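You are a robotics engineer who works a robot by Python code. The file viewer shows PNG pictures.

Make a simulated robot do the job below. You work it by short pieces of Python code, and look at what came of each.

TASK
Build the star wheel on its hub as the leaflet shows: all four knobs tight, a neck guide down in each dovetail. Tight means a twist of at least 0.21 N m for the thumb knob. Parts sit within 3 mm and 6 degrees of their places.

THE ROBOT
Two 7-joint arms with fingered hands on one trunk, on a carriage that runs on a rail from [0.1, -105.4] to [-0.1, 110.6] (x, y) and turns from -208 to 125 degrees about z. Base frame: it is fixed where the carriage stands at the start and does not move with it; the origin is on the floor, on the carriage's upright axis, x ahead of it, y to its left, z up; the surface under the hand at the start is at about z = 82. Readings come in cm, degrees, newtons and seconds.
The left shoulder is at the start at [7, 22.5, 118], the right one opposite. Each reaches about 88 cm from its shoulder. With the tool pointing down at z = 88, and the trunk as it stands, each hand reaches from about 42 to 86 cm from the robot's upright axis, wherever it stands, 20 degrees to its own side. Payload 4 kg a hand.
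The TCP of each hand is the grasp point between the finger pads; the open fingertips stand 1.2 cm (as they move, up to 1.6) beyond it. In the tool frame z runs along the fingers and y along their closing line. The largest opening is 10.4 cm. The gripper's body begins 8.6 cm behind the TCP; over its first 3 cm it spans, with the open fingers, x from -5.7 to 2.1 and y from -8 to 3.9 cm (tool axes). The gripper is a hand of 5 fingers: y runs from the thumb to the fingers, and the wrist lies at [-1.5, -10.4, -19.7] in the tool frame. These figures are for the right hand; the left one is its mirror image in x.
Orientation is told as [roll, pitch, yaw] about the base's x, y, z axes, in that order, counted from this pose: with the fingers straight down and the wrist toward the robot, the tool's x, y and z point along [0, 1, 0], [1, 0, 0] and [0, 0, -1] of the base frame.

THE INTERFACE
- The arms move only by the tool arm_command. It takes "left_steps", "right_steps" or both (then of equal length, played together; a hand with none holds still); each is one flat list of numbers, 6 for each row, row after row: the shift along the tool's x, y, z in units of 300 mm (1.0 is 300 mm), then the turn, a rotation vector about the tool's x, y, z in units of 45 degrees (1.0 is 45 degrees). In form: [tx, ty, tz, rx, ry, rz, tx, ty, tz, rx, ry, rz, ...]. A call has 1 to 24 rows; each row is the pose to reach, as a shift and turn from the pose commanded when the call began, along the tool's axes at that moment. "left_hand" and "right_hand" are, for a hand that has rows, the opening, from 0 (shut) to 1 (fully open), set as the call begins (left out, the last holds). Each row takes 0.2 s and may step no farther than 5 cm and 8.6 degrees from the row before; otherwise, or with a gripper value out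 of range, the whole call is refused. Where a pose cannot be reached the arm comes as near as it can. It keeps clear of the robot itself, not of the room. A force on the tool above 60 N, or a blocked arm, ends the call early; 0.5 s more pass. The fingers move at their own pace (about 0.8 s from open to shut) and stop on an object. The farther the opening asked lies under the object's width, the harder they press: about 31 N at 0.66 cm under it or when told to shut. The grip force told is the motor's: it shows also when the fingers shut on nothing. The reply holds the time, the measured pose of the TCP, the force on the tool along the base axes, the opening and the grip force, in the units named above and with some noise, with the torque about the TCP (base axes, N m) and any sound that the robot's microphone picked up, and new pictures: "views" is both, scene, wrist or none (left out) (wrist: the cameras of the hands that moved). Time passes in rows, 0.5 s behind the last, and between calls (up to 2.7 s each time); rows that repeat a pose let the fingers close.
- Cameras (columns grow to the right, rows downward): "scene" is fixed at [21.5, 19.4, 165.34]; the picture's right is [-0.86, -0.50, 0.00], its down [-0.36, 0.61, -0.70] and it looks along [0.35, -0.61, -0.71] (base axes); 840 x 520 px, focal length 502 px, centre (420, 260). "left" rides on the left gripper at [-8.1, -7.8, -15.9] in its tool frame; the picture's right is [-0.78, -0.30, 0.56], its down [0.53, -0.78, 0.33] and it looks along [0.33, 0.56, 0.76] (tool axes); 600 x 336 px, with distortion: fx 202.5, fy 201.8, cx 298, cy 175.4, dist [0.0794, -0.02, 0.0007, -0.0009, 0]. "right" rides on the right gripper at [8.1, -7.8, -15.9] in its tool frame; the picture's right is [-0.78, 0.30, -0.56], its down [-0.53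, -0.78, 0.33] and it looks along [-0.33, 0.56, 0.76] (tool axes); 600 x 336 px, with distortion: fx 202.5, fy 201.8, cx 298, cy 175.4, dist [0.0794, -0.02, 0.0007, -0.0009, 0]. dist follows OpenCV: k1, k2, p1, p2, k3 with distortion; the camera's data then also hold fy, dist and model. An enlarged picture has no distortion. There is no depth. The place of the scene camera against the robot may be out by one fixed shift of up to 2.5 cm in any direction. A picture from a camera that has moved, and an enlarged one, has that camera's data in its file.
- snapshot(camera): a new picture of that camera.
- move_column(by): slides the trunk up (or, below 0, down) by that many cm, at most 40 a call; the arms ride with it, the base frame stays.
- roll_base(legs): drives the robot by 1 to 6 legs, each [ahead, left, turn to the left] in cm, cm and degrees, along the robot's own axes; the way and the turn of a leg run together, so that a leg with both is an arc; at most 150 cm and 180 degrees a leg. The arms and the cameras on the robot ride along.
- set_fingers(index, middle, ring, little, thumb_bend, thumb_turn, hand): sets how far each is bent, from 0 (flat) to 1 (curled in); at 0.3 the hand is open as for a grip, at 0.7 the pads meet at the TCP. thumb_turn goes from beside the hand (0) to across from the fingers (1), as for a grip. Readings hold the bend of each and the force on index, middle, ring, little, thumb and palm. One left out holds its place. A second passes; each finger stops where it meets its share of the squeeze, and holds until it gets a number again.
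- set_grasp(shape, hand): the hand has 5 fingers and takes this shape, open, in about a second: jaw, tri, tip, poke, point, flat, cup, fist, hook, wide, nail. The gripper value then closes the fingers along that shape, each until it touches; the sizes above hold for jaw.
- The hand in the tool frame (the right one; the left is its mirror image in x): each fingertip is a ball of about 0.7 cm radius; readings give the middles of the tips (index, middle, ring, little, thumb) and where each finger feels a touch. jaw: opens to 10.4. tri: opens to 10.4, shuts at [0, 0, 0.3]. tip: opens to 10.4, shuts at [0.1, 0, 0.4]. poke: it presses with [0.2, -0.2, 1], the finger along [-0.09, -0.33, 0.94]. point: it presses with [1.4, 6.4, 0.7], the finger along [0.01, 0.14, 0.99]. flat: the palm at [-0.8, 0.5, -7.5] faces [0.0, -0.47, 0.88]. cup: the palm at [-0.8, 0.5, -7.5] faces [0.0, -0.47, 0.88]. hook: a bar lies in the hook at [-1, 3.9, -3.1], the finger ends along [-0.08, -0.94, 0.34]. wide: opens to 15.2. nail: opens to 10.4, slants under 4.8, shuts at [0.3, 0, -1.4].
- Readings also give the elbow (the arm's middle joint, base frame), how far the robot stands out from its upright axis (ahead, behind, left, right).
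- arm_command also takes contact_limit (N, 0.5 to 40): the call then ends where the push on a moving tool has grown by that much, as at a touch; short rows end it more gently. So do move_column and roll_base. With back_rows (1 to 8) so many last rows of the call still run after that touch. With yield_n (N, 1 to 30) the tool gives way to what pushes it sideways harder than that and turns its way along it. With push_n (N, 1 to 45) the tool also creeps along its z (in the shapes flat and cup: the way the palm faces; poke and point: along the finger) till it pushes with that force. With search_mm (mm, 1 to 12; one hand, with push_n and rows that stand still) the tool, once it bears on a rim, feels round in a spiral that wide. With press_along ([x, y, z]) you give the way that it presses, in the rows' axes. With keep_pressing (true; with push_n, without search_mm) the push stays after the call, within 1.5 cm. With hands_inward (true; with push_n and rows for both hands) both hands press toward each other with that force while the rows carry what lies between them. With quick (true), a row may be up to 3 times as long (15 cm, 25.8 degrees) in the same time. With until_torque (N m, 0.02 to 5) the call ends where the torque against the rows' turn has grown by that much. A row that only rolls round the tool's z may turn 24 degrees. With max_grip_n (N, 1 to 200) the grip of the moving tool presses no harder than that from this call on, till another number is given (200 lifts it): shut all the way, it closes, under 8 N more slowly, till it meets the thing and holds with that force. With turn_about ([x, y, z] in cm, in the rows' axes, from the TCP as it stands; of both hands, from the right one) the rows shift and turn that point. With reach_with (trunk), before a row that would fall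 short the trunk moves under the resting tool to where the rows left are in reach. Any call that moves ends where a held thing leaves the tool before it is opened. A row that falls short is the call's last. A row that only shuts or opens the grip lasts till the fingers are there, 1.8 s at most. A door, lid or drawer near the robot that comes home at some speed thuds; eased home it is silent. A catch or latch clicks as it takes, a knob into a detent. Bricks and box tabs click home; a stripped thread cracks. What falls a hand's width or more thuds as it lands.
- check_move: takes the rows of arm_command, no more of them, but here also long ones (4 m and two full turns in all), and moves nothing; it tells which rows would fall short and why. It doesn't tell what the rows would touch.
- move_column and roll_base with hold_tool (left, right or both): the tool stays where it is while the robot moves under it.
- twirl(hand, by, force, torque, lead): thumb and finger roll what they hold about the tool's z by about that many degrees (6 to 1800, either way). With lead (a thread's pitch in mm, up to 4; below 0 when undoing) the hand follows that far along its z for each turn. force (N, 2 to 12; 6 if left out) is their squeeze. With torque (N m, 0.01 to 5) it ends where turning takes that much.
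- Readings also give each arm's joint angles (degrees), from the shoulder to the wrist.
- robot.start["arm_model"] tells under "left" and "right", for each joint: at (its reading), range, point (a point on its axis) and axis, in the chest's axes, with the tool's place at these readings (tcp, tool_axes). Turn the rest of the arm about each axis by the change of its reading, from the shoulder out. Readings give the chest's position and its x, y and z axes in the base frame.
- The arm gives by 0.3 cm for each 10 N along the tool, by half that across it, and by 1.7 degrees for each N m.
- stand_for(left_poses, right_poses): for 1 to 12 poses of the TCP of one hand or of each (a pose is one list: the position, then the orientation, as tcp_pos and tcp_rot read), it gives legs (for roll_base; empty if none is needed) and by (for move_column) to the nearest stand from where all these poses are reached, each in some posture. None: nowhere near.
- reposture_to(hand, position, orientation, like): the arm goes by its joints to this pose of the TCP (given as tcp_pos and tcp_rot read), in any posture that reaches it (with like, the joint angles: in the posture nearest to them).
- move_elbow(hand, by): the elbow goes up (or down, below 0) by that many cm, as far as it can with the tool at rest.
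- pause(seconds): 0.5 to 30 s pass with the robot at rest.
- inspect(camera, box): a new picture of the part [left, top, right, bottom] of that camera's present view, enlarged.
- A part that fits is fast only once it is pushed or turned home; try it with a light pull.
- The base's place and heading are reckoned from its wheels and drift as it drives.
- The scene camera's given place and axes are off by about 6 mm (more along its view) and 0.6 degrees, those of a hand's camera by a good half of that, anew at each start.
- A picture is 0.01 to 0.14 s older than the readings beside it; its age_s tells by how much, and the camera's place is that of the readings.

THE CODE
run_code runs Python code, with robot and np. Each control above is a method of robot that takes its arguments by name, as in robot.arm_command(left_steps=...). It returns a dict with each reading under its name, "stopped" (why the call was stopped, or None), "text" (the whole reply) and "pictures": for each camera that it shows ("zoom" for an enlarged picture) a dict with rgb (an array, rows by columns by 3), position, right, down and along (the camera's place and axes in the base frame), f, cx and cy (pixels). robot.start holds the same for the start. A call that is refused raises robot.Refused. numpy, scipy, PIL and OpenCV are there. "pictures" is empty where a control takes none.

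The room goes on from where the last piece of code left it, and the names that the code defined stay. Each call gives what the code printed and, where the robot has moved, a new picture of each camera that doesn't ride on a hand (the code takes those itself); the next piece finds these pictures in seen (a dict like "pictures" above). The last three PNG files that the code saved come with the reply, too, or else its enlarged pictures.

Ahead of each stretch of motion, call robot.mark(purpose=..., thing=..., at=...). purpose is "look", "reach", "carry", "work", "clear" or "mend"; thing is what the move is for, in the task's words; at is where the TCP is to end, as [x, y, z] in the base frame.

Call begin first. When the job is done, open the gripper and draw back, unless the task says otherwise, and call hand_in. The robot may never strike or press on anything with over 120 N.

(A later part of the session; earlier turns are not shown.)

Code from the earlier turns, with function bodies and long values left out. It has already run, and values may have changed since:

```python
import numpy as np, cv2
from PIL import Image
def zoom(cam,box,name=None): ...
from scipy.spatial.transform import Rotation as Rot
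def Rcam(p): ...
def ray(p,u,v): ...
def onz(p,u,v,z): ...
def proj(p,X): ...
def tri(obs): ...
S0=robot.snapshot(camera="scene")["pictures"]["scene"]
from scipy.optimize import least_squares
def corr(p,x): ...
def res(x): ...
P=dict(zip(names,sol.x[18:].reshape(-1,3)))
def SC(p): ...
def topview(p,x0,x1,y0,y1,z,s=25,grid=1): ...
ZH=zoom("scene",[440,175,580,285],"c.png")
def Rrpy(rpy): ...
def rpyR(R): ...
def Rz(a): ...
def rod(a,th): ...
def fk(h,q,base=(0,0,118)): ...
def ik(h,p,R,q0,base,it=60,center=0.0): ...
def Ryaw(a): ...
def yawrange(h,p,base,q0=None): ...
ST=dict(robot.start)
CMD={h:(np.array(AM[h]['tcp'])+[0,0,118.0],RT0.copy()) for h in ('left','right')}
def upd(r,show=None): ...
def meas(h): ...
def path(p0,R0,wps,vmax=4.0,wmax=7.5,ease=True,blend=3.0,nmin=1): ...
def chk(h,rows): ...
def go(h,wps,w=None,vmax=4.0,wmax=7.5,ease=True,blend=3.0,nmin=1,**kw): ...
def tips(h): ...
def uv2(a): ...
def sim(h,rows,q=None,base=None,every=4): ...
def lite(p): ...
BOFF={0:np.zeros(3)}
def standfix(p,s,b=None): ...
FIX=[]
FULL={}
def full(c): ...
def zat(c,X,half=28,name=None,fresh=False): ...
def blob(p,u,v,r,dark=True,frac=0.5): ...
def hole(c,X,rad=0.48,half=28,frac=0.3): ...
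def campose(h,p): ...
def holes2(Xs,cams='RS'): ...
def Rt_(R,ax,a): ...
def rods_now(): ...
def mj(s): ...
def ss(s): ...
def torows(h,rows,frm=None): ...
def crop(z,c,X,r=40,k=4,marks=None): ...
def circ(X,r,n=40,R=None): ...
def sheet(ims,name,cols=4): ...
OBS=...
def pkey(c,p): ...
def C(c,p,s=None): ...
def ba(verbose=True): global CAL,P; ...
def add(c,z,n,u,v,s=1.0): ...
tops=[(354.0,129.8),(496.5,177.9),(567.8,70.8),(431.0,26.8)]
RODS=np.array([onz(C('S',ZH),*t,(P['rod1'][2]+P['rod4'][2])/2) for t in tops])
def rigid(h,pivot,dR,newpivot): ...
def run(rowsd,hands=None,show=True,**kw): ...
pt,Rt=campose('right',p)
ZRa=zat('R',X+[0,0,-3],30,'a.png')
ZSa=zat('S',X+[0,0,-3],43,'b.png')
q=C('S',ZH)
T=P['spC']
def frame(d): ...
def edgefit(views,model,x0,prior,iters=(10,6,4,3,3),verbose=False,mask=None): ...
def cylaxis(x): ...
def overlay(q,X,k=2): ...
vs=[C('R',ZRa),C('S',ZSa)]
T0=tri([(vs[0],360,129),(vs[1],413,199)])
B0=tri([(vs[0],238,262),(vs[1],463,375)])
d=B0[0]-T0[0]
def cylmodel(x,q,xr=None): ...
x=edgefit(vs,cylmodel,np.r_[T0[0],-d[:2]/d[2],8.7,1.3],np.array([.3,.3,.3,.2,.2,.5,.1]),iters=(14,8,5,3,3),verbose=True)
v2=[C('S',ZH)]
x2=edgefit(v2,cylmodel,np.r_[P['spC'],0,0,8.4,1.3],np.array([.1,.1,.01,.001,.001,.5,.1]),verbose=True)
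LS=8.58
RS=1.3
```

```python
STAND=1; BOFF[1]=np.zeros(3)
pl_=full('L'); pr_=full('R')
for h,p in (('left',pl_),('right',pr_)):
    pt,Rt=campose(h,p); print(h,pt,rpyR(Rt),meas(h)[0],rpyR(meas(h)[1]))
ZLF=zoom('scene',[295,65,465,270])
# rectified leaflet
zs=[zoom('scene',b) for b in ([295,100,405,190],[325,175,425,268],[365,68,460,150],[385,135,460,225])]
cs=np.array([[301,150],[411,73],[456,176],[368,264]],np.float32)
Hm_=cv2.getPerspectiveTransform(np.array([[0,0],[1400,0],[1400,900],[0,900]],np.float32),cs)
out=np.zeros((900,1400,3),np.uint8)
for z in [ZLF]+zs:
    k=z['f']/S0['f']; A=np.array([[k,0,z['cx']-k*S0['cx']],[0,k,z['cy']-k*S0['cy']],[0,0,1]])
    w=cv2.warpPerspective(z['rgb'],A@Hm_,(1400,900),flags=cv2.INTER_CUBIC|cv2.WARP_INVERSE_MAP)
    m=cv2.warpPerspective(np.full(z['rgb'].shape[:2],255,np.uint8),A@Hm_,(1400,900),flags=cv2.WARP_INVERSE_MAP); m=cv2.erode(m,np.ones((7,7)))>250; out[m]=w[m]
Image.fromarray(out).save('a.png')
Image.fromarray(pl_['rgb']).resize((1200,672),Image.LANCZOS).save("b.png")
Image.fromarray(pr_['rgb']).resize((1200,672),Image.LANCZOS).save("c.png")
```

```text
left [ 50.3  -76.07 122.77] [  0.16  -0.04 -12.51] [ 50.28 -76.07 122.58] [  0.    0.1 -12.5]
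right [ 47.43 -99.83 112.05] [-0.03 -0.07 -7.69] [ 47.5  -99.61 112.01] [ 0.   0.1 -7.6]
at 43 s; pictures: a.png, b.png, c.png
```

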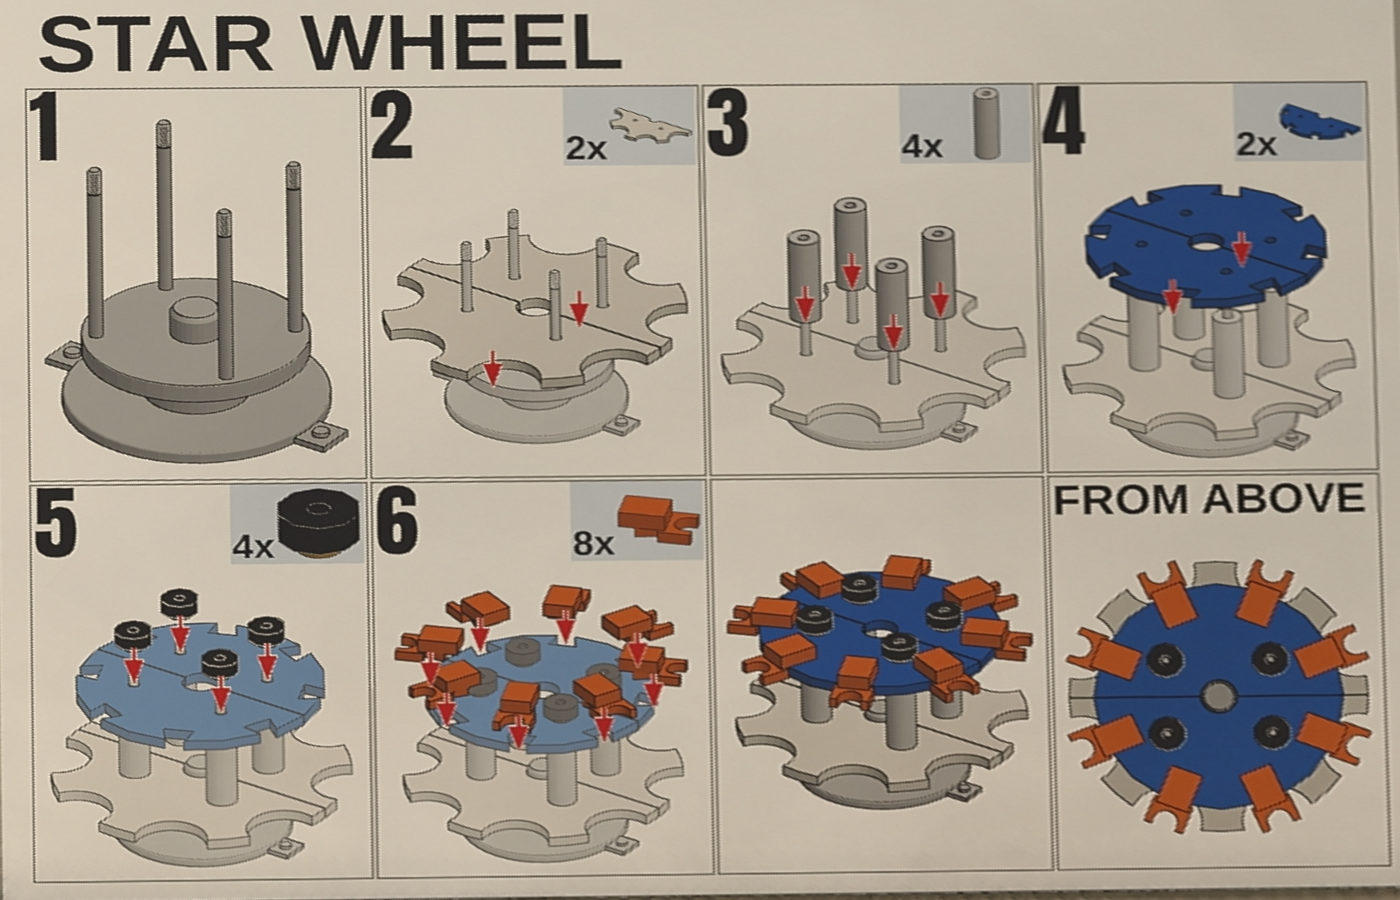

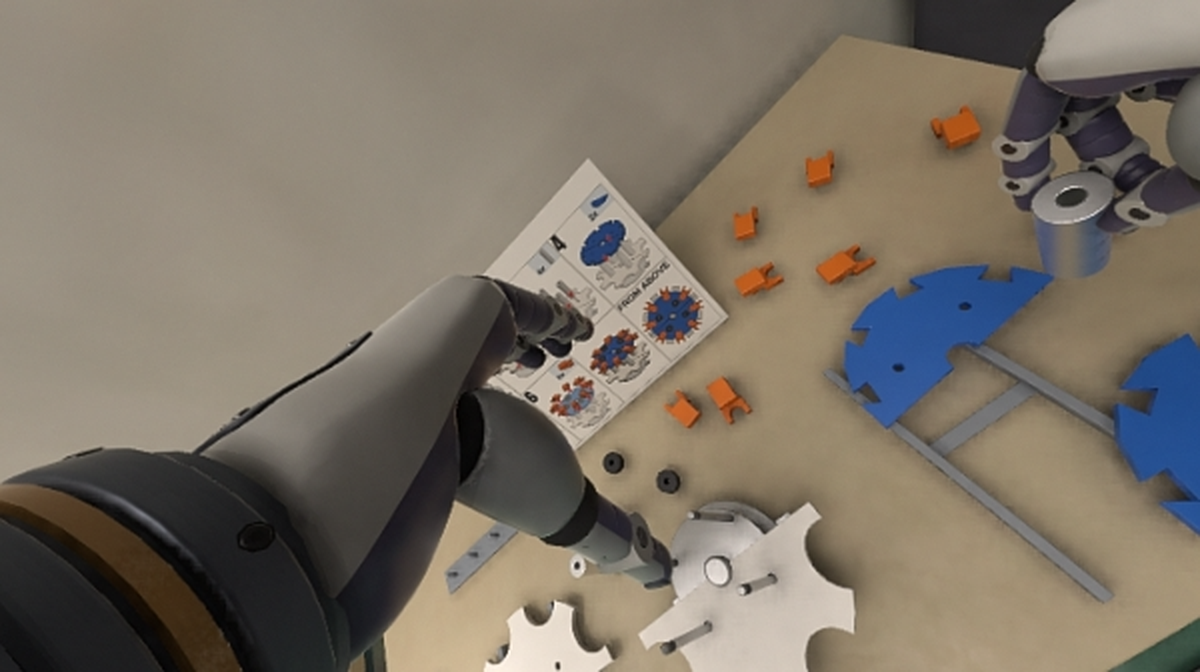

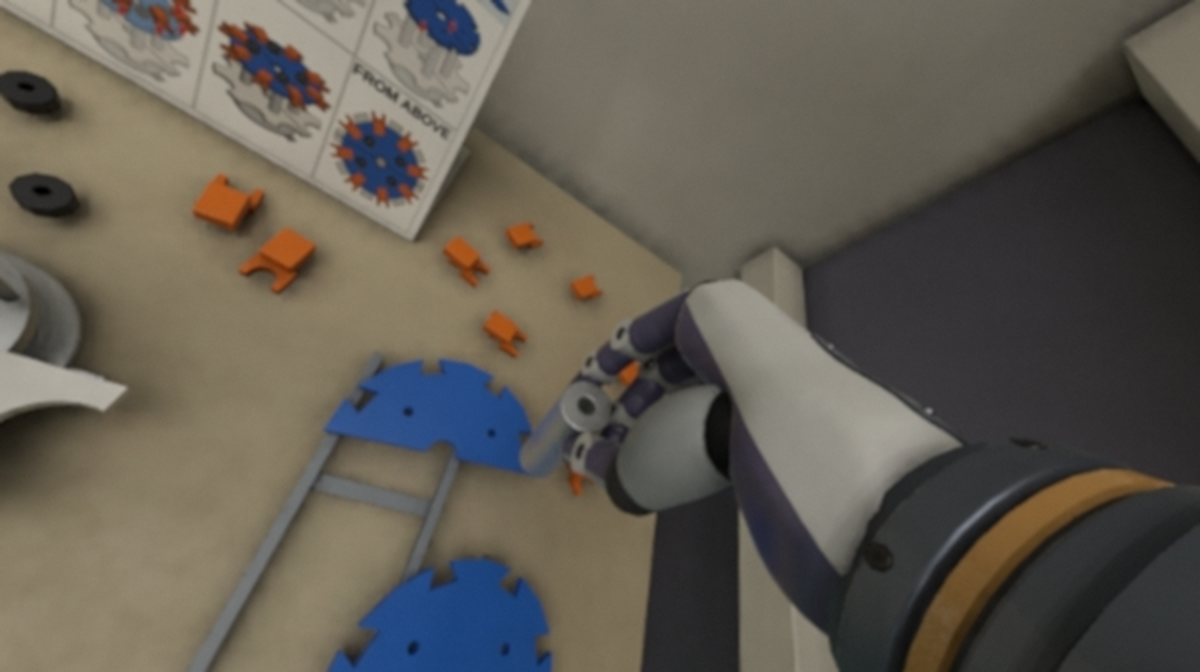

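```python
def f2(u): return u/2-0.25
ims=[];Z1={}
for c,n in [('L','kB'),('L','kC'),('L','spC'),('L','b1hF'),('L','hR'),('R','kB'),('R','kC'),('R','b1hF'),('R','b2hF'),('R','b2hN')]:
    z=zat(c,P[n]); Z1[c,n]=z; ims.append(crop(z,c,P[n],40,4,marks=[circ(P[n],0.45)]))
for i in (1,2):
    z=zat('L',RODS[i]); Z1['L',i]=z; ims.append(crop(z,'L',RODS[i],40,4,marks=[circ(RODS[i],0.3)]))
sheet(ims,'a.png')
```

```text
at 43 s; pictures: a.png
```

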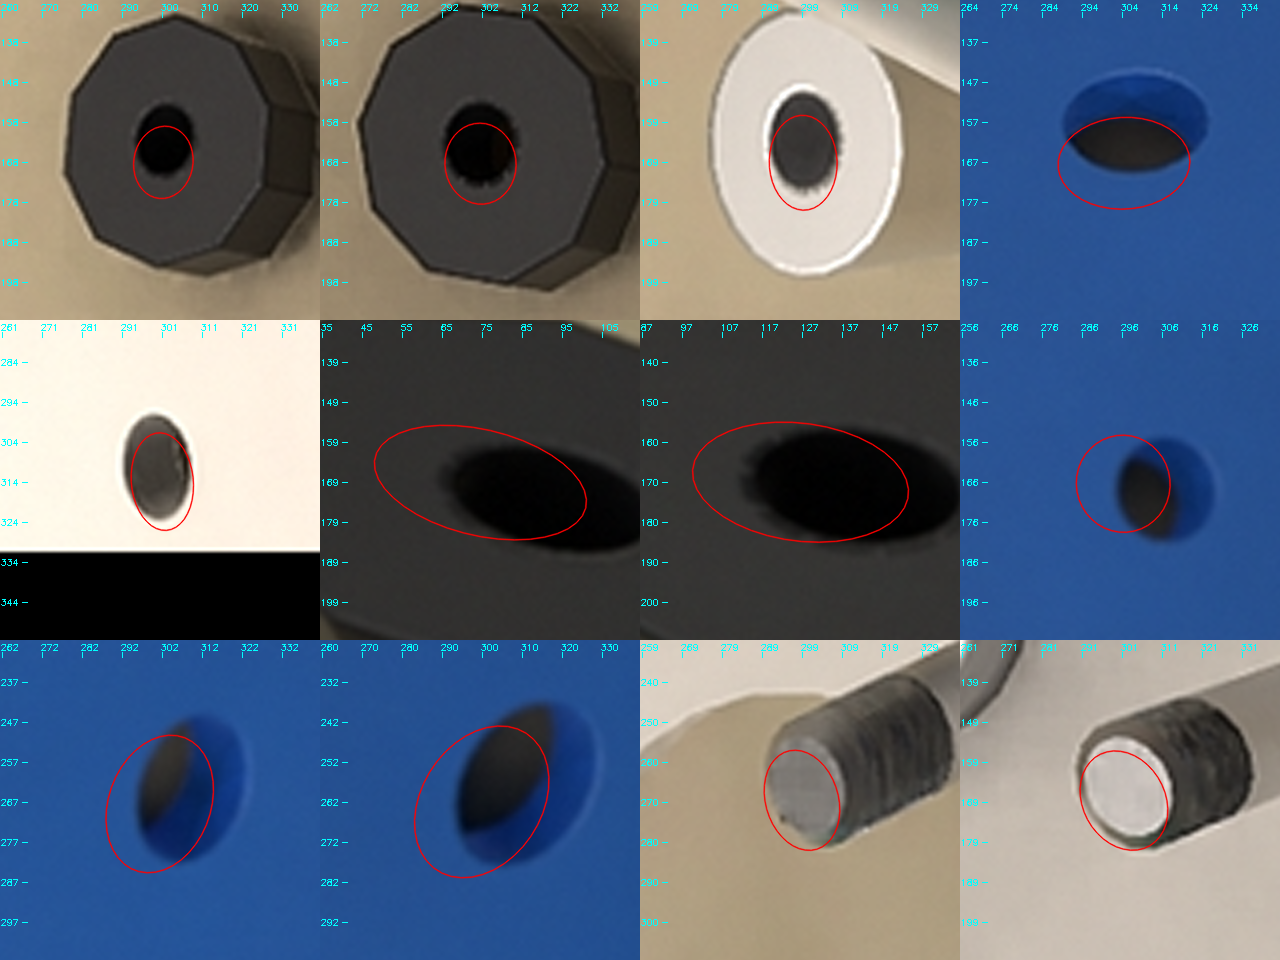

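```python
def circobs(c,z,X,rad,d=(0,0),iters=(6,4,3,2),R=None):
    q=C(c,z); u,v=proj(q,X)[0]; o,dd=ray(q,u+d[0],v+d[1]); X0=o+dd*np.linalg.norm(X-o)
    a=np.linspace(0,2*np.pi,40,endpoint=False); E=np.stack([np.cos(a),np.sin(a),0*a],1); T=np.stack([-np.sin(a),np.cos(a),0*a],1)
    if R is not None: E=E@R.T; T=T@R.T
    def m(x,q_,xr=None): return X0+x[0]*q['right']+x[1]*q['down']+x[2]*E,T
    x=edgefit([q],m,[0,0,rad],np.array([1,1,0.03]),iters=iters)
    Xn=X0+x[0]*q['right']+x[1]*q['down']; return proj(q,Xn)[0],Xn,x[2]
ims=[]
spec=[('L','kB',.42,(0,-6)),('L','kC',.42,(0,-5)),('L','spC',.48,(0,-5)),('L','b1hF',.49,(3,-10)),('L','hR',.48,(-2,-4)),('R','kB',.42,(20,3)),('R','kC',.42,(14,1)),('R','b1hF',.48,(11,1)),('R','b2hF',.48,(8,-4)),('R','b2hN',.48,(11,-4)),('L',1,.3,(1,-3)),('L',2,.28,(0,-4))]
for c,n,rad,d in spec:
    X=P[n] if isinstance(n,str) else RODS[n]; z=Z1[c,n]
    uv,Xn,rr=circobs(c,z,X,rad,d); ims.append(crop(z,c,Xn,40,4,marks=[circ(Xn,rr)])); print(c,n,uv,round(rr,2))
    add(c,z,n if isinstance(n,str) else 'rod%d'%(n+1),*uv,1.0)
OBS.append(('S',lite(ZH),'rod2',*tops[1],0.5,0)); OBS.append(('S',lite(ZH),'rod3',*tops[2],0.5,0))
sheet(ims,'a.png')
ba()
for n in ('rod1','rod2','rod3','rod4','hL','hR','spA','spC','spD','kB','kC','b1hF','b2hF','b2hN'): print(n,P[n])
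```

```text
L kB [300.75 162.55] 0.43
L kC [301.63 163.47] 0.45
L spC [299.75 163.9 ] 0.47
L b1hF [307.32 157.35] 0.48
L hR [299.78 310.19] 0.48
R kB [ 92.63 173.38] 0.43
R kC [140.82 171.03] 0.43
R b1hF [306.98 167.99] 0.47
R b2hF [309.33 263.46] 0.46
R b2hN [311.01 257.32] 0.47
L 1 [299.73 265.69] 0.31
L 2 [302.65 165.1 ] 0.29
{'L': array([-0.08, -0.06, -0.03, -0.08,  0.15, -0.09]), 'R': array([-0.04, -0.11, -0.8 , -0.07,  0.22, -0.06]), 'S': array([-0.3 , -1.35, -0.38, -0.24, -0.28,  0.3 ])} {0: array([0., 0., 0.]), 1: array([-0.09,  0.2 ,  0.  ])} rms 0.4
  pose [ 58.4  -25.11 111.5 ] [-0.01 -0.03 -0.04 -0.    0.01 -0.02]
  pose [ 40.82 -82.29 138.61] [ 0.01  0.   -0.   -0.01  0.04  0.  ]
  pose [ 40.67 -90.66 127.93] [-0.01 -0.    0.01  0.    0.   -0.01]
rod1 [ 50.38 -60.92  99.32]
rod2 [ 43.6  -60.92  99.34]
rod3 [ 43.59 -69.69  99.34]
rod4 [ 50.38 -69.75  99.3 ]
hL [ 50.35 -29.01  84.48]
hR [ 50.36 -37.82  84.48]
spA [ 80.64 -11.04  90.51]
spC [ 56.52 -50.53  90.56]
spD [ 58.97 -55.88  90.71]
kB [ 66.87 -59.05  84.07]
kC [ 59.32 -64.7   84.04]
b1hF [  53.32 -103.13   84.66]
b2hF [  34.94 -111.7    83.8 ]
b2hN [  34.31 -103.03   84.48]
at 43 s; pictures: a.png
```

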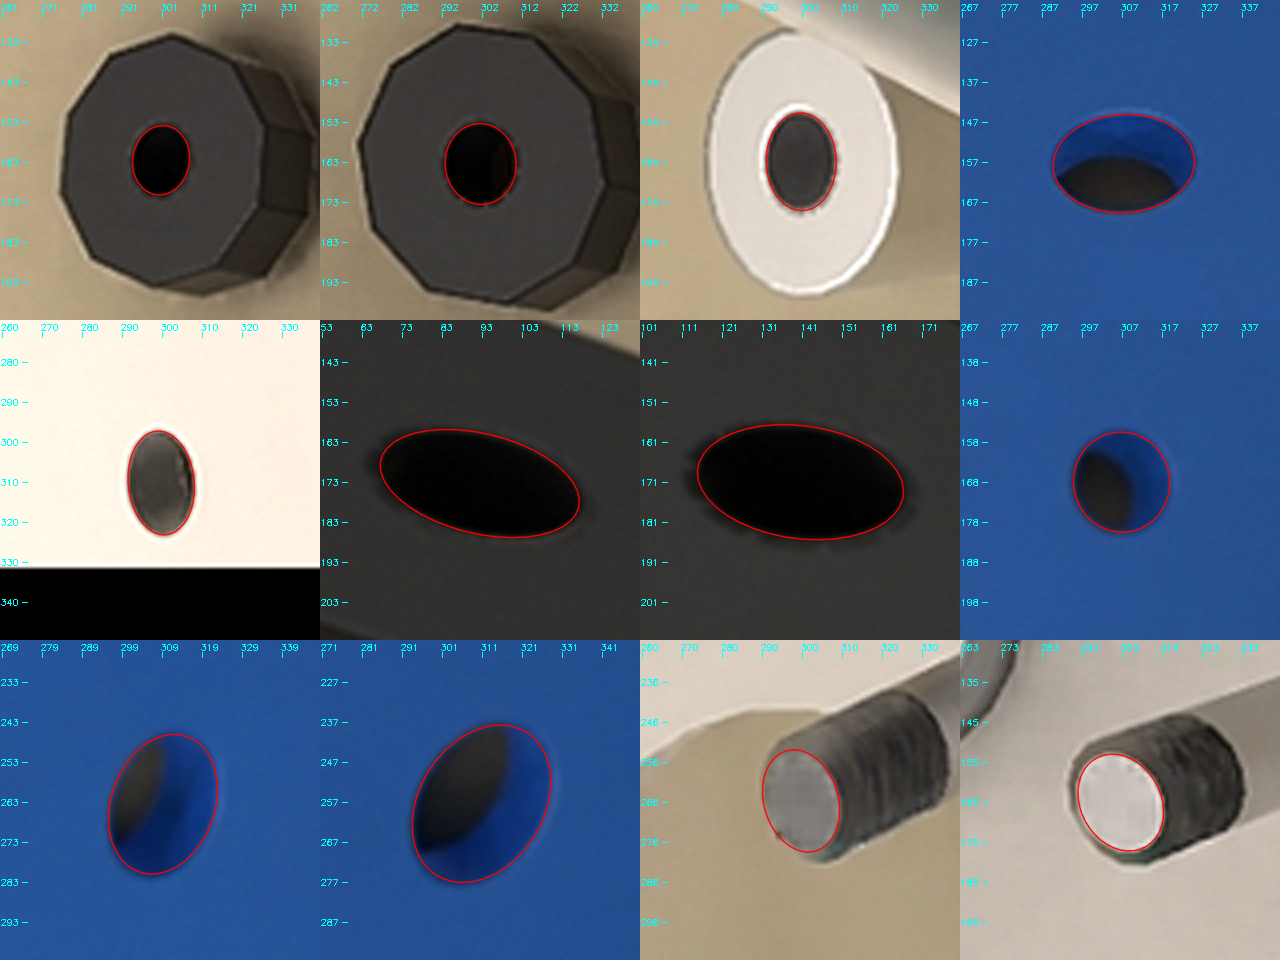

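```python
_c=np.array([47.06,-65.49,0])
def w_(p,R):
    b=BOFF[STAND]; Q=Rz(b[2]); return Q@(np.array(p)-_c)+_c+[b[0],b[1],0],Q@R
def meas(h): return w_(np.array(ST[h+'_tcp_pos'],float),Rrpy(ST[h+'_tcp_rot']))
HC={'left':'L','right':'R'}
def true(h,fresh=True):
    return w_(*campose(h,full(HC[h]) if fresh else FULL[HC[h]]))
for h in CMD: CMD[h]=meas(h)
def base_now():
    return (ST['chest position'][1],ST['robot x, y, heading'][2],ST['chest position'][2])
a,b=P['hR'],P['hL']; W1m=(a+b)/2; d=b-a; W1a=np.degrees(np.arctan2(d[1],d[0]))-90
g=W1m+7.85*uv2(W1a); g[2]=84.42; Rg=Ryaw(W1a-90); print(g,W1a)
Rp=Rt_(Ryaw(-90),'y',-15); print(Rp@[-7.76,0,2.0])
rows=path(*CMD['left'],[(g+[0,0,5],Rg)],vmax=4.3)
print(len(rows),chk('left',rows))
print(chk('left',rows[::3]+[(g,Rg),(g+[0,0,5],Rp),(g+[0,-10,15],Rp),(np.array([58.4,-65.3,103]),Rp),(np.array([58.4,-65.3,95]),Rp),(np.array([58.4,-65.3,88]),Rp)]))
```

```text
[ 58.21 -33.4   84.42] 0.08961961226711423
[-8.01 -0.    0.08]
15 every row is in reach
left fingertips at the last pose, as now bent (base frame): [[57.7, -39.3, 89.2], [59.4, -39.4, 89.1], [61.1, -39.5, 89.5], [62.6, -39.2, 91.4], [58.3, -27.6, 89.3]]
every row is in reach
left fingertips at the last pose, as now bent (base frame): [[57.8, -71.2, 88.0], [59.4, -71.3, 87.5], [61.2, -71.4, 87.4], [63.1, -71.1, 88.9], [58.4, -59.5, 87.9]]
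at 43 s; pictures: scene
```

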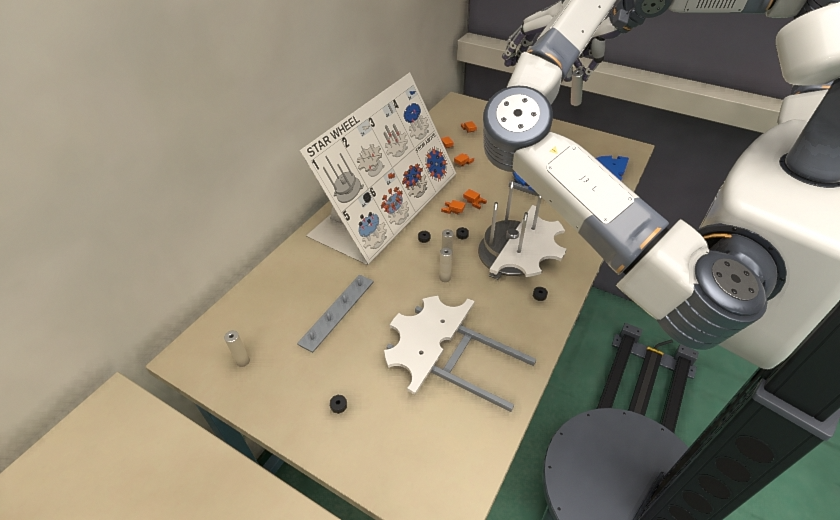

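```python
robot.mark(purpose="reach",thing="far white star half",at=[58.2,-33.4,84.4])
upd(robot.set_grasp(shape="tri",hand="left"))
r=run({'left':rows},{'left':0.56})
pt,Rt=true('left'); print(pt,rpyR(Rt),CMD['left'][0]); print(ST['left_fingertips'])
Image.fromarray(FULL['L']['rgb']).resize((1200,672),Image.LANCZOS).save("a.png")
ims=[]
for n in('hL','hR'):
    z=zat('L',P[n]); uv,Xn,rr=circobs('L',z,P[n],0.48,iters=(14,8,4,3)); add('L',z,n,*uv); ims.append(crop(z,'L',P[n],53,3,marks=[circ(Xn,rr)])); print(n,Xn-P[n],rr)
sheet(ims,'c.png',2)
zt=zat('L',pt,56); im=zt['rgb'].copy(); q=C('L',zt)
tp=np.array(ST['left_fingertips'])[[0,1,4]]@Rt.T+pt
for t in tp:
    u,v=proj(q,t)[0]; cv2.circle(im,(int(round(u)),int(round(v))),int(0.7*zt['f']/np.linalg.norm(t-q['position'])),(255,0,0),1)
Image.fromarray(im).resize((1200,672),Image.LANCZOS).save('b.png')
```

```text
t=47.1 stop=None left: pos [58.37, -33.55, 89.48] rot [0.4, -0.2, -90.0] F [-0.2, -0.1, -0.5] T [-0.02, 0.0, -0.01] w 5.7 g 0.0 ff [0.0, 0.0, 0.0, 0.0, 0.0, 0.1]
   q [58.0, 65.4, -61.6, 88.8, 110.0, -69.4, -63.9] elbow [31.63, -7.54, 110.33] chest [0.11, -54.29, 117.92]
  EXTRA: ["left joints allow a turn about the tool's z of: [130.0, -200.0]"]
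[ 58.17 -33.37  89.52] [  0.41  -0.36 -90.02] [ 58.21 -33.4   89.42]
[[-0.72, 3.63, 0.44], [0.87, 3.65, 0.46], [2.46, -0.71, -5.53], [3.65, -0.81, -6.03], [0.07, -3.72, 0.28]]
hL [-0.1   0.21 -0.2 ] 0.37301068052861885
hR [-0.15  0.12 -0.16] 0.3042221995441553
at 47 s; pictures: scene, a.png, c.png, b.png
```

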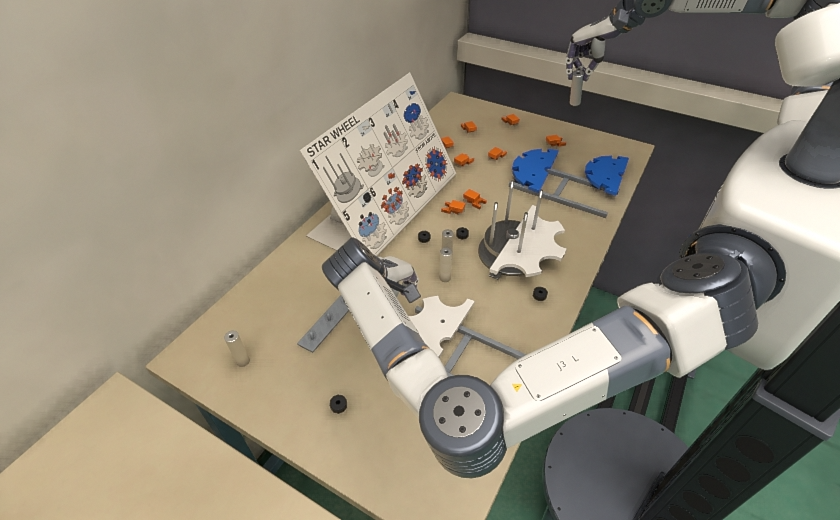

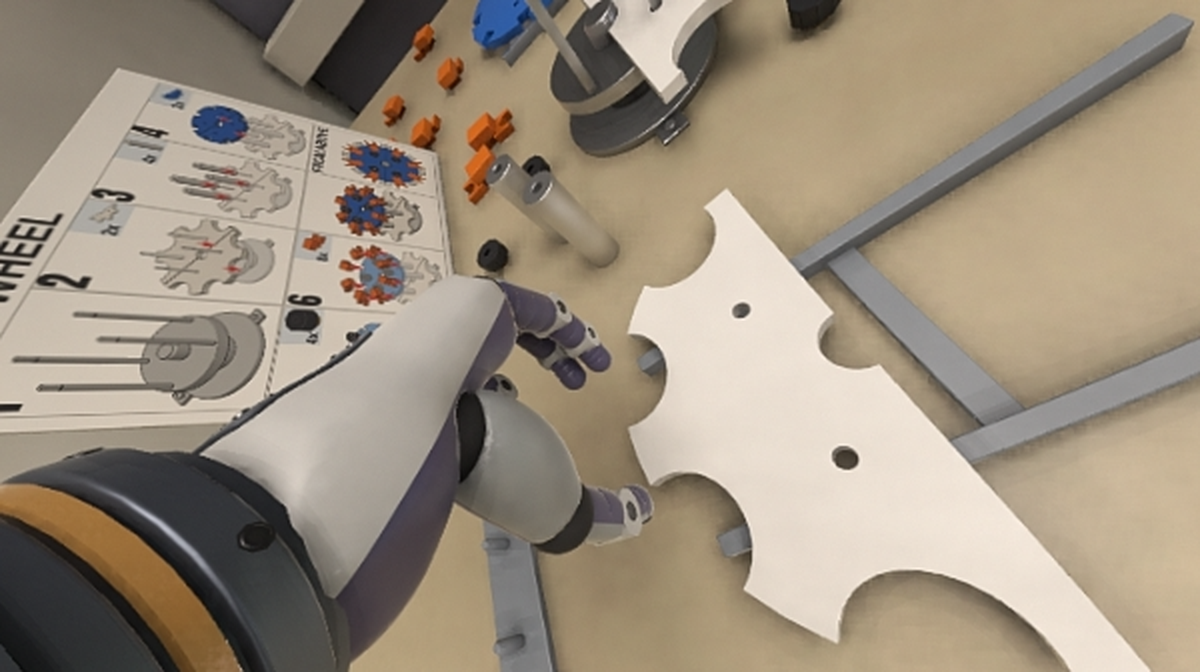

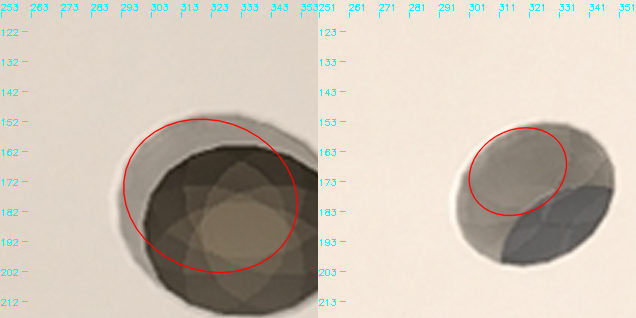

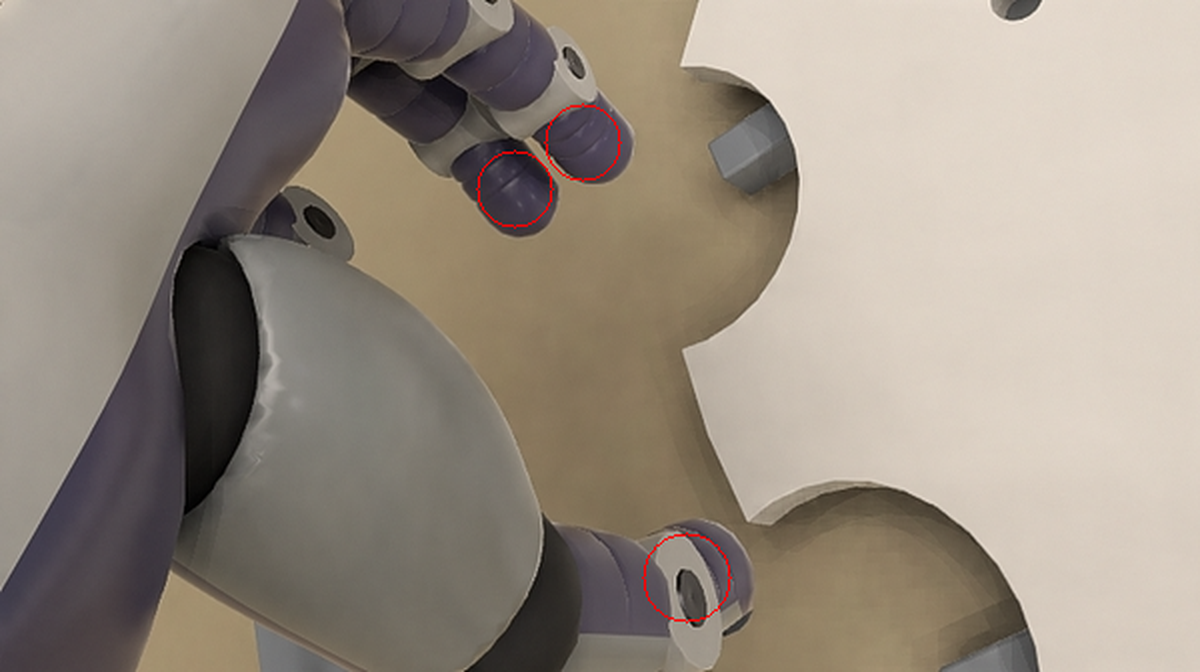

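```python
OBS[:]=OBS[:-2]; ims=[]
for n,uvg in(('hL',(329,181)),('hR',(323,176.5))):
    z=zat('L',P[n]); u0=proj(C('L',z),P[n])[0]; uv,Xn,rr=circobs('L',z,P[n],0.48,d=np.array(uvg)-u0,iters=(4,3,2)); add('L',z,n,*uv); ims.append(crop(z,'L',Xn,53,3,marks=[circ(Xn,rr)])); print(n,uv,Xn-P[n],rr)
for n,rad in(('spC',.48),('spD',.48)):
    z=zat('L',P[n]); Z1[n]=z; ims.append(crop(z,'L',P[n],53,3,marks=[circ(P[n],rad)]))
sheet(ims,'c.png',4)
FIX[:]=[f[:5]+(0.25,) for f in FIX]
b=BOFF[1]
for t,(u,v) in zip(tp,[(595/2,140/2),(519/2,196/2),(710/2,565/2)]): FIX.append(('L',lite(zt),t-[b[0],b[1],0],u,v,0.25))
ba()
for n in ('rod1','rod4','hL','hR','spC'): print(n,P[n])
```

```text
hL [329.53 182.92] [-0.14  0.35 -0.07] 0.48728784113598556
hR [322.64 177.15] [-0.16  0.31 -0.18] 0.49135574614012417
{'L': array([-0.23, -0.09, -0.05, -0.17,  0.15, -0.11]), 'R': array([-0.06, -0.13, -0.82, -0.03,  0.2 , -0.1 ]), 'S': array([-0.31, -1.33, -0.58, -0.25, -0.31,  0.25])} {0: array([0., 0., 0.]), 1: array([-0.06, -0.01,  0.01])} rms 0.39
  pose [ 40.82 -82.29 138.61] [ 0.02  0.01 -0.01 -0.02  0.04  0.  ]
  pose [ 40.67 -90.66 127.93] [-0.02 -0.02 -0.01  0.01 -0.01 -0.01]
  pose [ 50.08 -25.56 105.28] [-0.03 -0.01  0.01  0.   -0.01 -0.  ]
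rod1 [ 50.43 -60.94  99.28]
rod4 [ 50.44 -69.79  99.27]
hL [ 50.36 -28.96  84.41]
hR [ 50.37 -37.77  84.43]
spC [ 56.57 -50.52  90.5 ]
at 47 s; pictures: c.png
```

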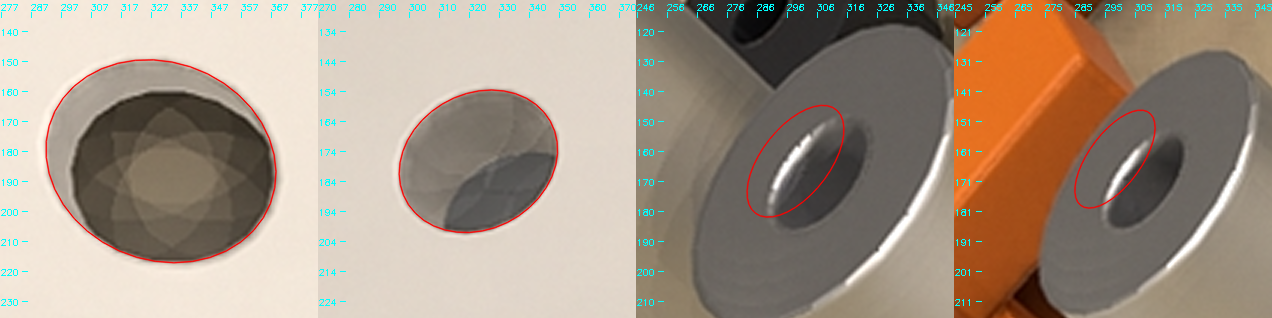

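```python
add('L',Z1['spC'],'spC',305.7,166.3); add('L',Z1['spD'],'spD',308.0,169.7); ba()
def aim(h,p,R=None,fresh=True):
    "commanded pose that brings the true tool to p,R"
    pt,Rt=true(h,fresh); pc,Rc=CMD[h]
    return pc+(np.array(p)-pt), (Rc if R is None else R@Rt.T@Rc)
a,b=P['hR'],P['hL']; W1m=(a+b)/2
g=W1m+7.8*uv2(W1a); g[2]=84.25; print(g)
r=go('left',[aim('left',g,Rg)],vmax=2.0)
print(true('left')[0])
r=run({'left':[CMD['left']]*4},{'left':0.0})
print(ST['left_fingertips'],ST['left_touch'])
def holesL(Xs,c='L',iters=(12,6,3,2),R=None):
    out=[]
    for X in Xs:
        z=zat(c,X); q=C(c,z); u,v=proj(q,X)[0]; rr=0.49*z['f']/(Rcam(q).T@(X-q['position']))[2]
        u2,v2,ax=blob(z,u,v,rr,frac=0.3); uv,Xn,rad=circobs(c,z,X,0.49,d=(u2-u,v2-v),iters=(4,3,2),R=R); out.append((q,uv[0],uv[1],rad))
    return out
hh=holesL([P['hL'],P['hR']]); print([(onz(q,u,v,84.42),rad) for q,u,v,rad in hh])
z=zat('L',g+[-4,0,0],80,'a.png')
```

```text
{'L': array([-0.23, -0.1 , -0.  , -0.19,  0.18, -0.11]), 'R': array([-0.07, -0.15, -0.84, -0.05,  0.22, -0.12]), 'S': array([-0.33, -1.39, -0.59, -0.28, -0.29,  0.23])} {0: array([0., 0., 0.]), 1: array([-0.06, -0.  ,  0.02])} rms 0.41
  pose [ 40.82 -82.29 138.61] [ 0.    0.01 -0.03 -0.01  0.03  0.01]
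  pose [ 40.67 -90.66 127.93] [-0.03 -0.02 -0.    0.01 -0.02 -0.  ]
  pose [ 50.08 -25.56 105.28] [-0.01 -0.01  0.04 -0.01 -0.01 -0.01]
[ 58.17 -33.35  84.25]
t=48.7 stop=None left: pos [58.31, -33.42, 84.23] rot [-0.4, 0.0, -89.9] F [0.6, 0.0, 0.8] T [-0.02, -0.01, 0.01] w 5.7 g 0.1 ff [0.1, 0.0, 0.0, 0.0, 0.0, 0.0]
   q [53.2, 63.2, -62.4, 85.0, 109.2, -65.9, -68.1] elbow [31.88, -8.05, 108.47] chest [0.11, -54.29, 117.92]
  EXTRA: ["left joints allow a turn about the tool's z of: [120.0, -210.0]"]
[ 58.34 -33.34  84.24]
t=51.1 stop=None left: pos [58.31, -33.44, 84.25] rot [-0.3, 0.0, -89.9] F [-0.1, -0.7, -0.4] T [-0.06, 0.0, -0.03] w 2.7 g 21.6 ff [10.8, 11.1, 0.0, 0.0, 21.4, 0.1]
   q [53.2, 63.2, -62.4, 85.0, 109.2, -65.9, -68.1] elbow [31.88, -8.05, 108.47] chest [0.11, -54.29, 117.92]
  EXTRA: ["left joints allow a turn about the tool's z of: [120.0, -210.0]"]
[[-0.91, 2.18, 0.36], [0.94, 2.08, 0.34], [2.55, -0.66, -6.37], [3.63, -0.77, -6.91], [-0.01, -2.54, 0.24]] [[-1.05, 1.77, 0.41], [0.92, 1.6, 0.43], None, None, [-0.05, -2.07, 0.3]]
[(array([ 50.4 , -28.88,  84.42]), np.float64(0.4859656287560265)), (array([ 50.52, -37.62,  84.42]), np.float64(0.48757833865614447))]
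at 51 s; pictures: scene, a.png
```

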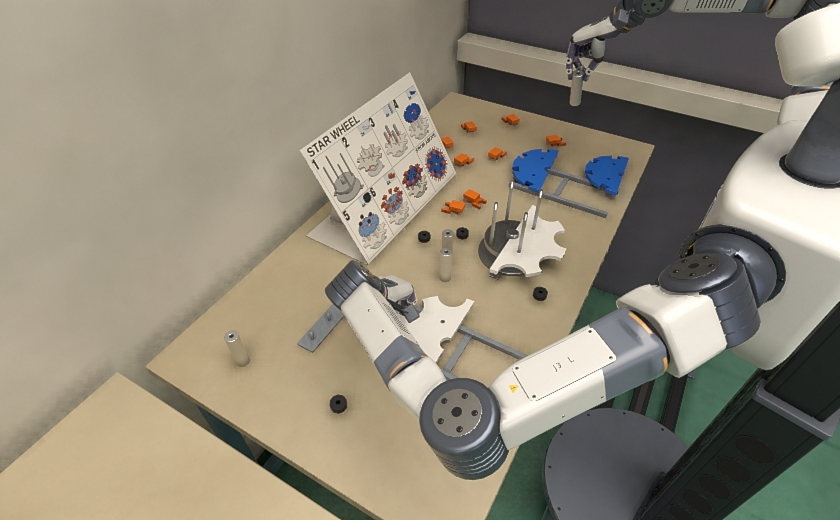

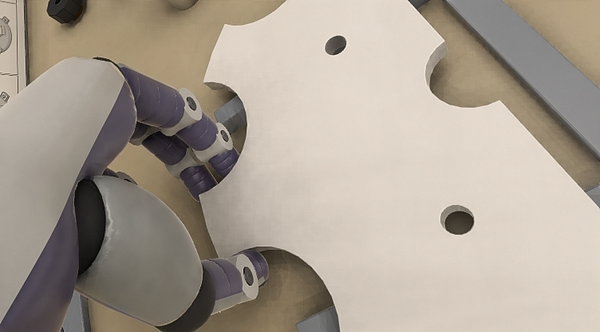

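```python
robot.mark(purpose="carry",thing="far white star half",at=[58.4,-65.3,88.0])
p0,R0_=CMD['left']
rows=[(p0+[0,0,4.0*ss((i+1)/10)],Rt_(R0_,'y',-12*ss((i-2)/7))) for i in range(10)]
r=run({'left':rows})
print(ST['left_fingertips'],ST['left_touch'])
pt,Rt=true('left'); print(pt,rpyR(Rt))
za=zat('L',pt+[-5,0,0],90,'a.png'); zb=zat('S',pt+[-7,0,0],43,'b.png')
```

```text
t=53.4 stop=None left: pos [58.36, -33.27, 88.18] rot [-12.1, 0.3, -90.0] F [0.9, 0.1, -1.9] T [0.0, -0.13, 0.04] w 2.51 g 31.2 ff [14.7, 14.7, 0.0, 0.0, 29.0, 0.0]
   q [59.7, 58.4, -62.0, 76.5, 112.7, -81.3, -62.6] elbow [34.52, -10.1, 108.96] chest [0.13, -54.29, 117.92]
  EXTRA: ["left joints allow a turn about the tool's z of: [110.0, -230.0]"]
[[-0.91, 2.18, 0.36], [1.06, 2.02, 0.37], [2.47, -0.44, -6.58], [3.7, -0.6, -7.13], [-0.04, -2.45, 0.28]] [[-0.99, 1.89, 0.39], [0.9, 1.61, 0.37], None, None, [-0.07, -2.12, 0.3]]
[ 58.18 -33.4   88.29] [-11.95   0.28 -89.94]
at 53 s; pictures: scene, a.png, b.png
```

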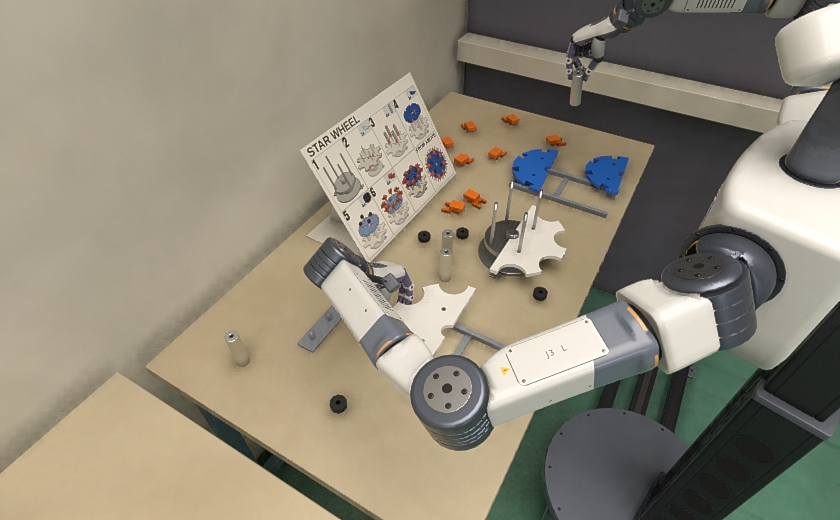

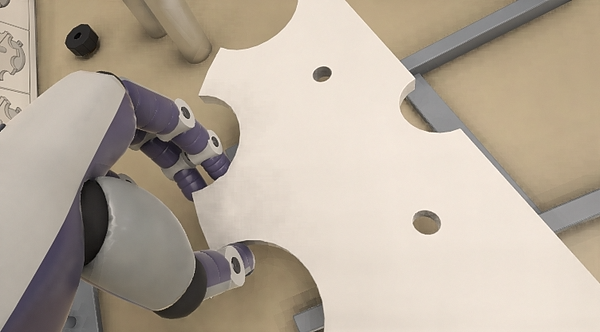

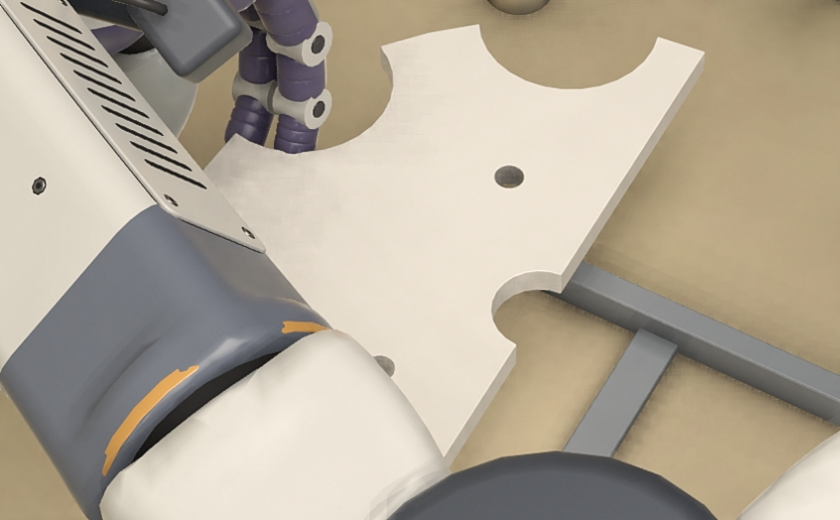

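```python
def white_outline():
    X=[];M=[];K=[]; c=np.array([-3.39,0])
    def addp(p,m,k=0): X.append(p);M.append(m);K.append(k)
    for t in np.r_[np.linspace(-12.1,-2,18),np.linspace(2,12.1,18)]: addp([-3.32,t],[-1,0])
    for a in np.radians(np.linspace(-75,75,10)): e=np.array([np.cos(a),np.sin(a)]); addp(c+1.58*e,-e)
    for b in (-67.5,-22.5,22.5,67.5):
        pc=c+12.5*uv2(b)[:2]
        for a in np.radians(b+180+np.linspace(-76,76,16)): e=np.array([np.cos(a),np.sin(a)]); addp(pc+3.1*e,-e)
    for b in (-45,0,45):
        for a in np.radians(b+np.linspace(-6,6,5)): e=np.array([np.cos(a),np.sin(a)]); addp(c+12.47*e,e)
    for b in (-86,86):
        for a in np.radians(b+np.linspace(-2.5,2.5,3)): e=np.array([np.cos(a),np.sin(a)]); addp(c+12.47*e,e)
    for s in(-1,1):
        for a in np.linspace(0,2*np.pi,20,endpoint=False): e=np.array([np.cos(a),np.sin(a)]); addp(np.array([0,4.415*s])+0.49*e,-e,1)
    X=np.c_[np.array(X),np.zeros(len(X))]; M=np.c_[np.array(M),np.zeros(len(X))]; return X,M,np.array(K)
WO=white_outline()
def platemodel(O,th,p0,R0):
    X,M,K=O; T=np.cross([0,0,1.],M)
    def pose(x): return p0+x[:3],Rot.from_rotvec(np.radians(x[3:6])).as_matrix()@R0
    def m(x,q,xr=None):
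        p,R=pose(x); pr,Rr=pose(x if xr is None else xr)
        vis=(((np.array(q['position'])-pr)@Rr-X)*M).sum(1)>0
        Y=X.copy(); Y[vis&(K==0),2]=-(x[6] if len(x)>6 else th)
        return Y@R.T+p,T@R.T
    return m,pose
def fitplate(views,O,th,p0,R0,iters=(12,7,4,3,2),prior=(.5,.5,.5,4,4,4),show=None,freeth=False):
    m,pose=platemodel(O,th,np.array(p0,float),R0)
    x=edgefit(views,m,np.r_[np.zeros(6),[th] if freeth else []],np.r_[prior,[0.2] if freeth else []],iters=iters,verbose=True)
    if freeth: print('thickness',x[6])
    if show:
        for q,n in zip(views,show): Image.fromarray(overlay(q,m(x,q)[0],2 if q['rgb'].shape[1]<700 else 1)).save(n)
    return pose(x)
def eul(R): return Rot.from_matrix(R).as_euler('xyz',degrees=True)
vs=[C('L',za),C('S',zb)]
xr=tri([(vs[0],322,74),(vs[1],509,177)]); print(xr)
pw,Rw=fitplate(vs,WO,0.8,xr[0]+[0,4.41,0],np.eye(3),show=['a.png','b.png'],freeth=True)
print(pw,eul(Rw)); HW=((pw-pt)@Rt,Rt.T@Rw); print(HW[0])
```

```text
(array([ 50.26, -37.74,  88.47]), [0.01, 0.01])
edgefit n 187 inl 185 med 0.17
thickness 0.0749097030162787
[ 50.18 -33.33  88.56] [0.5  1.54 0.91]
[-7.88 -0.08  1.4 ]
at 53 s; pictures: a.png, b.png
```

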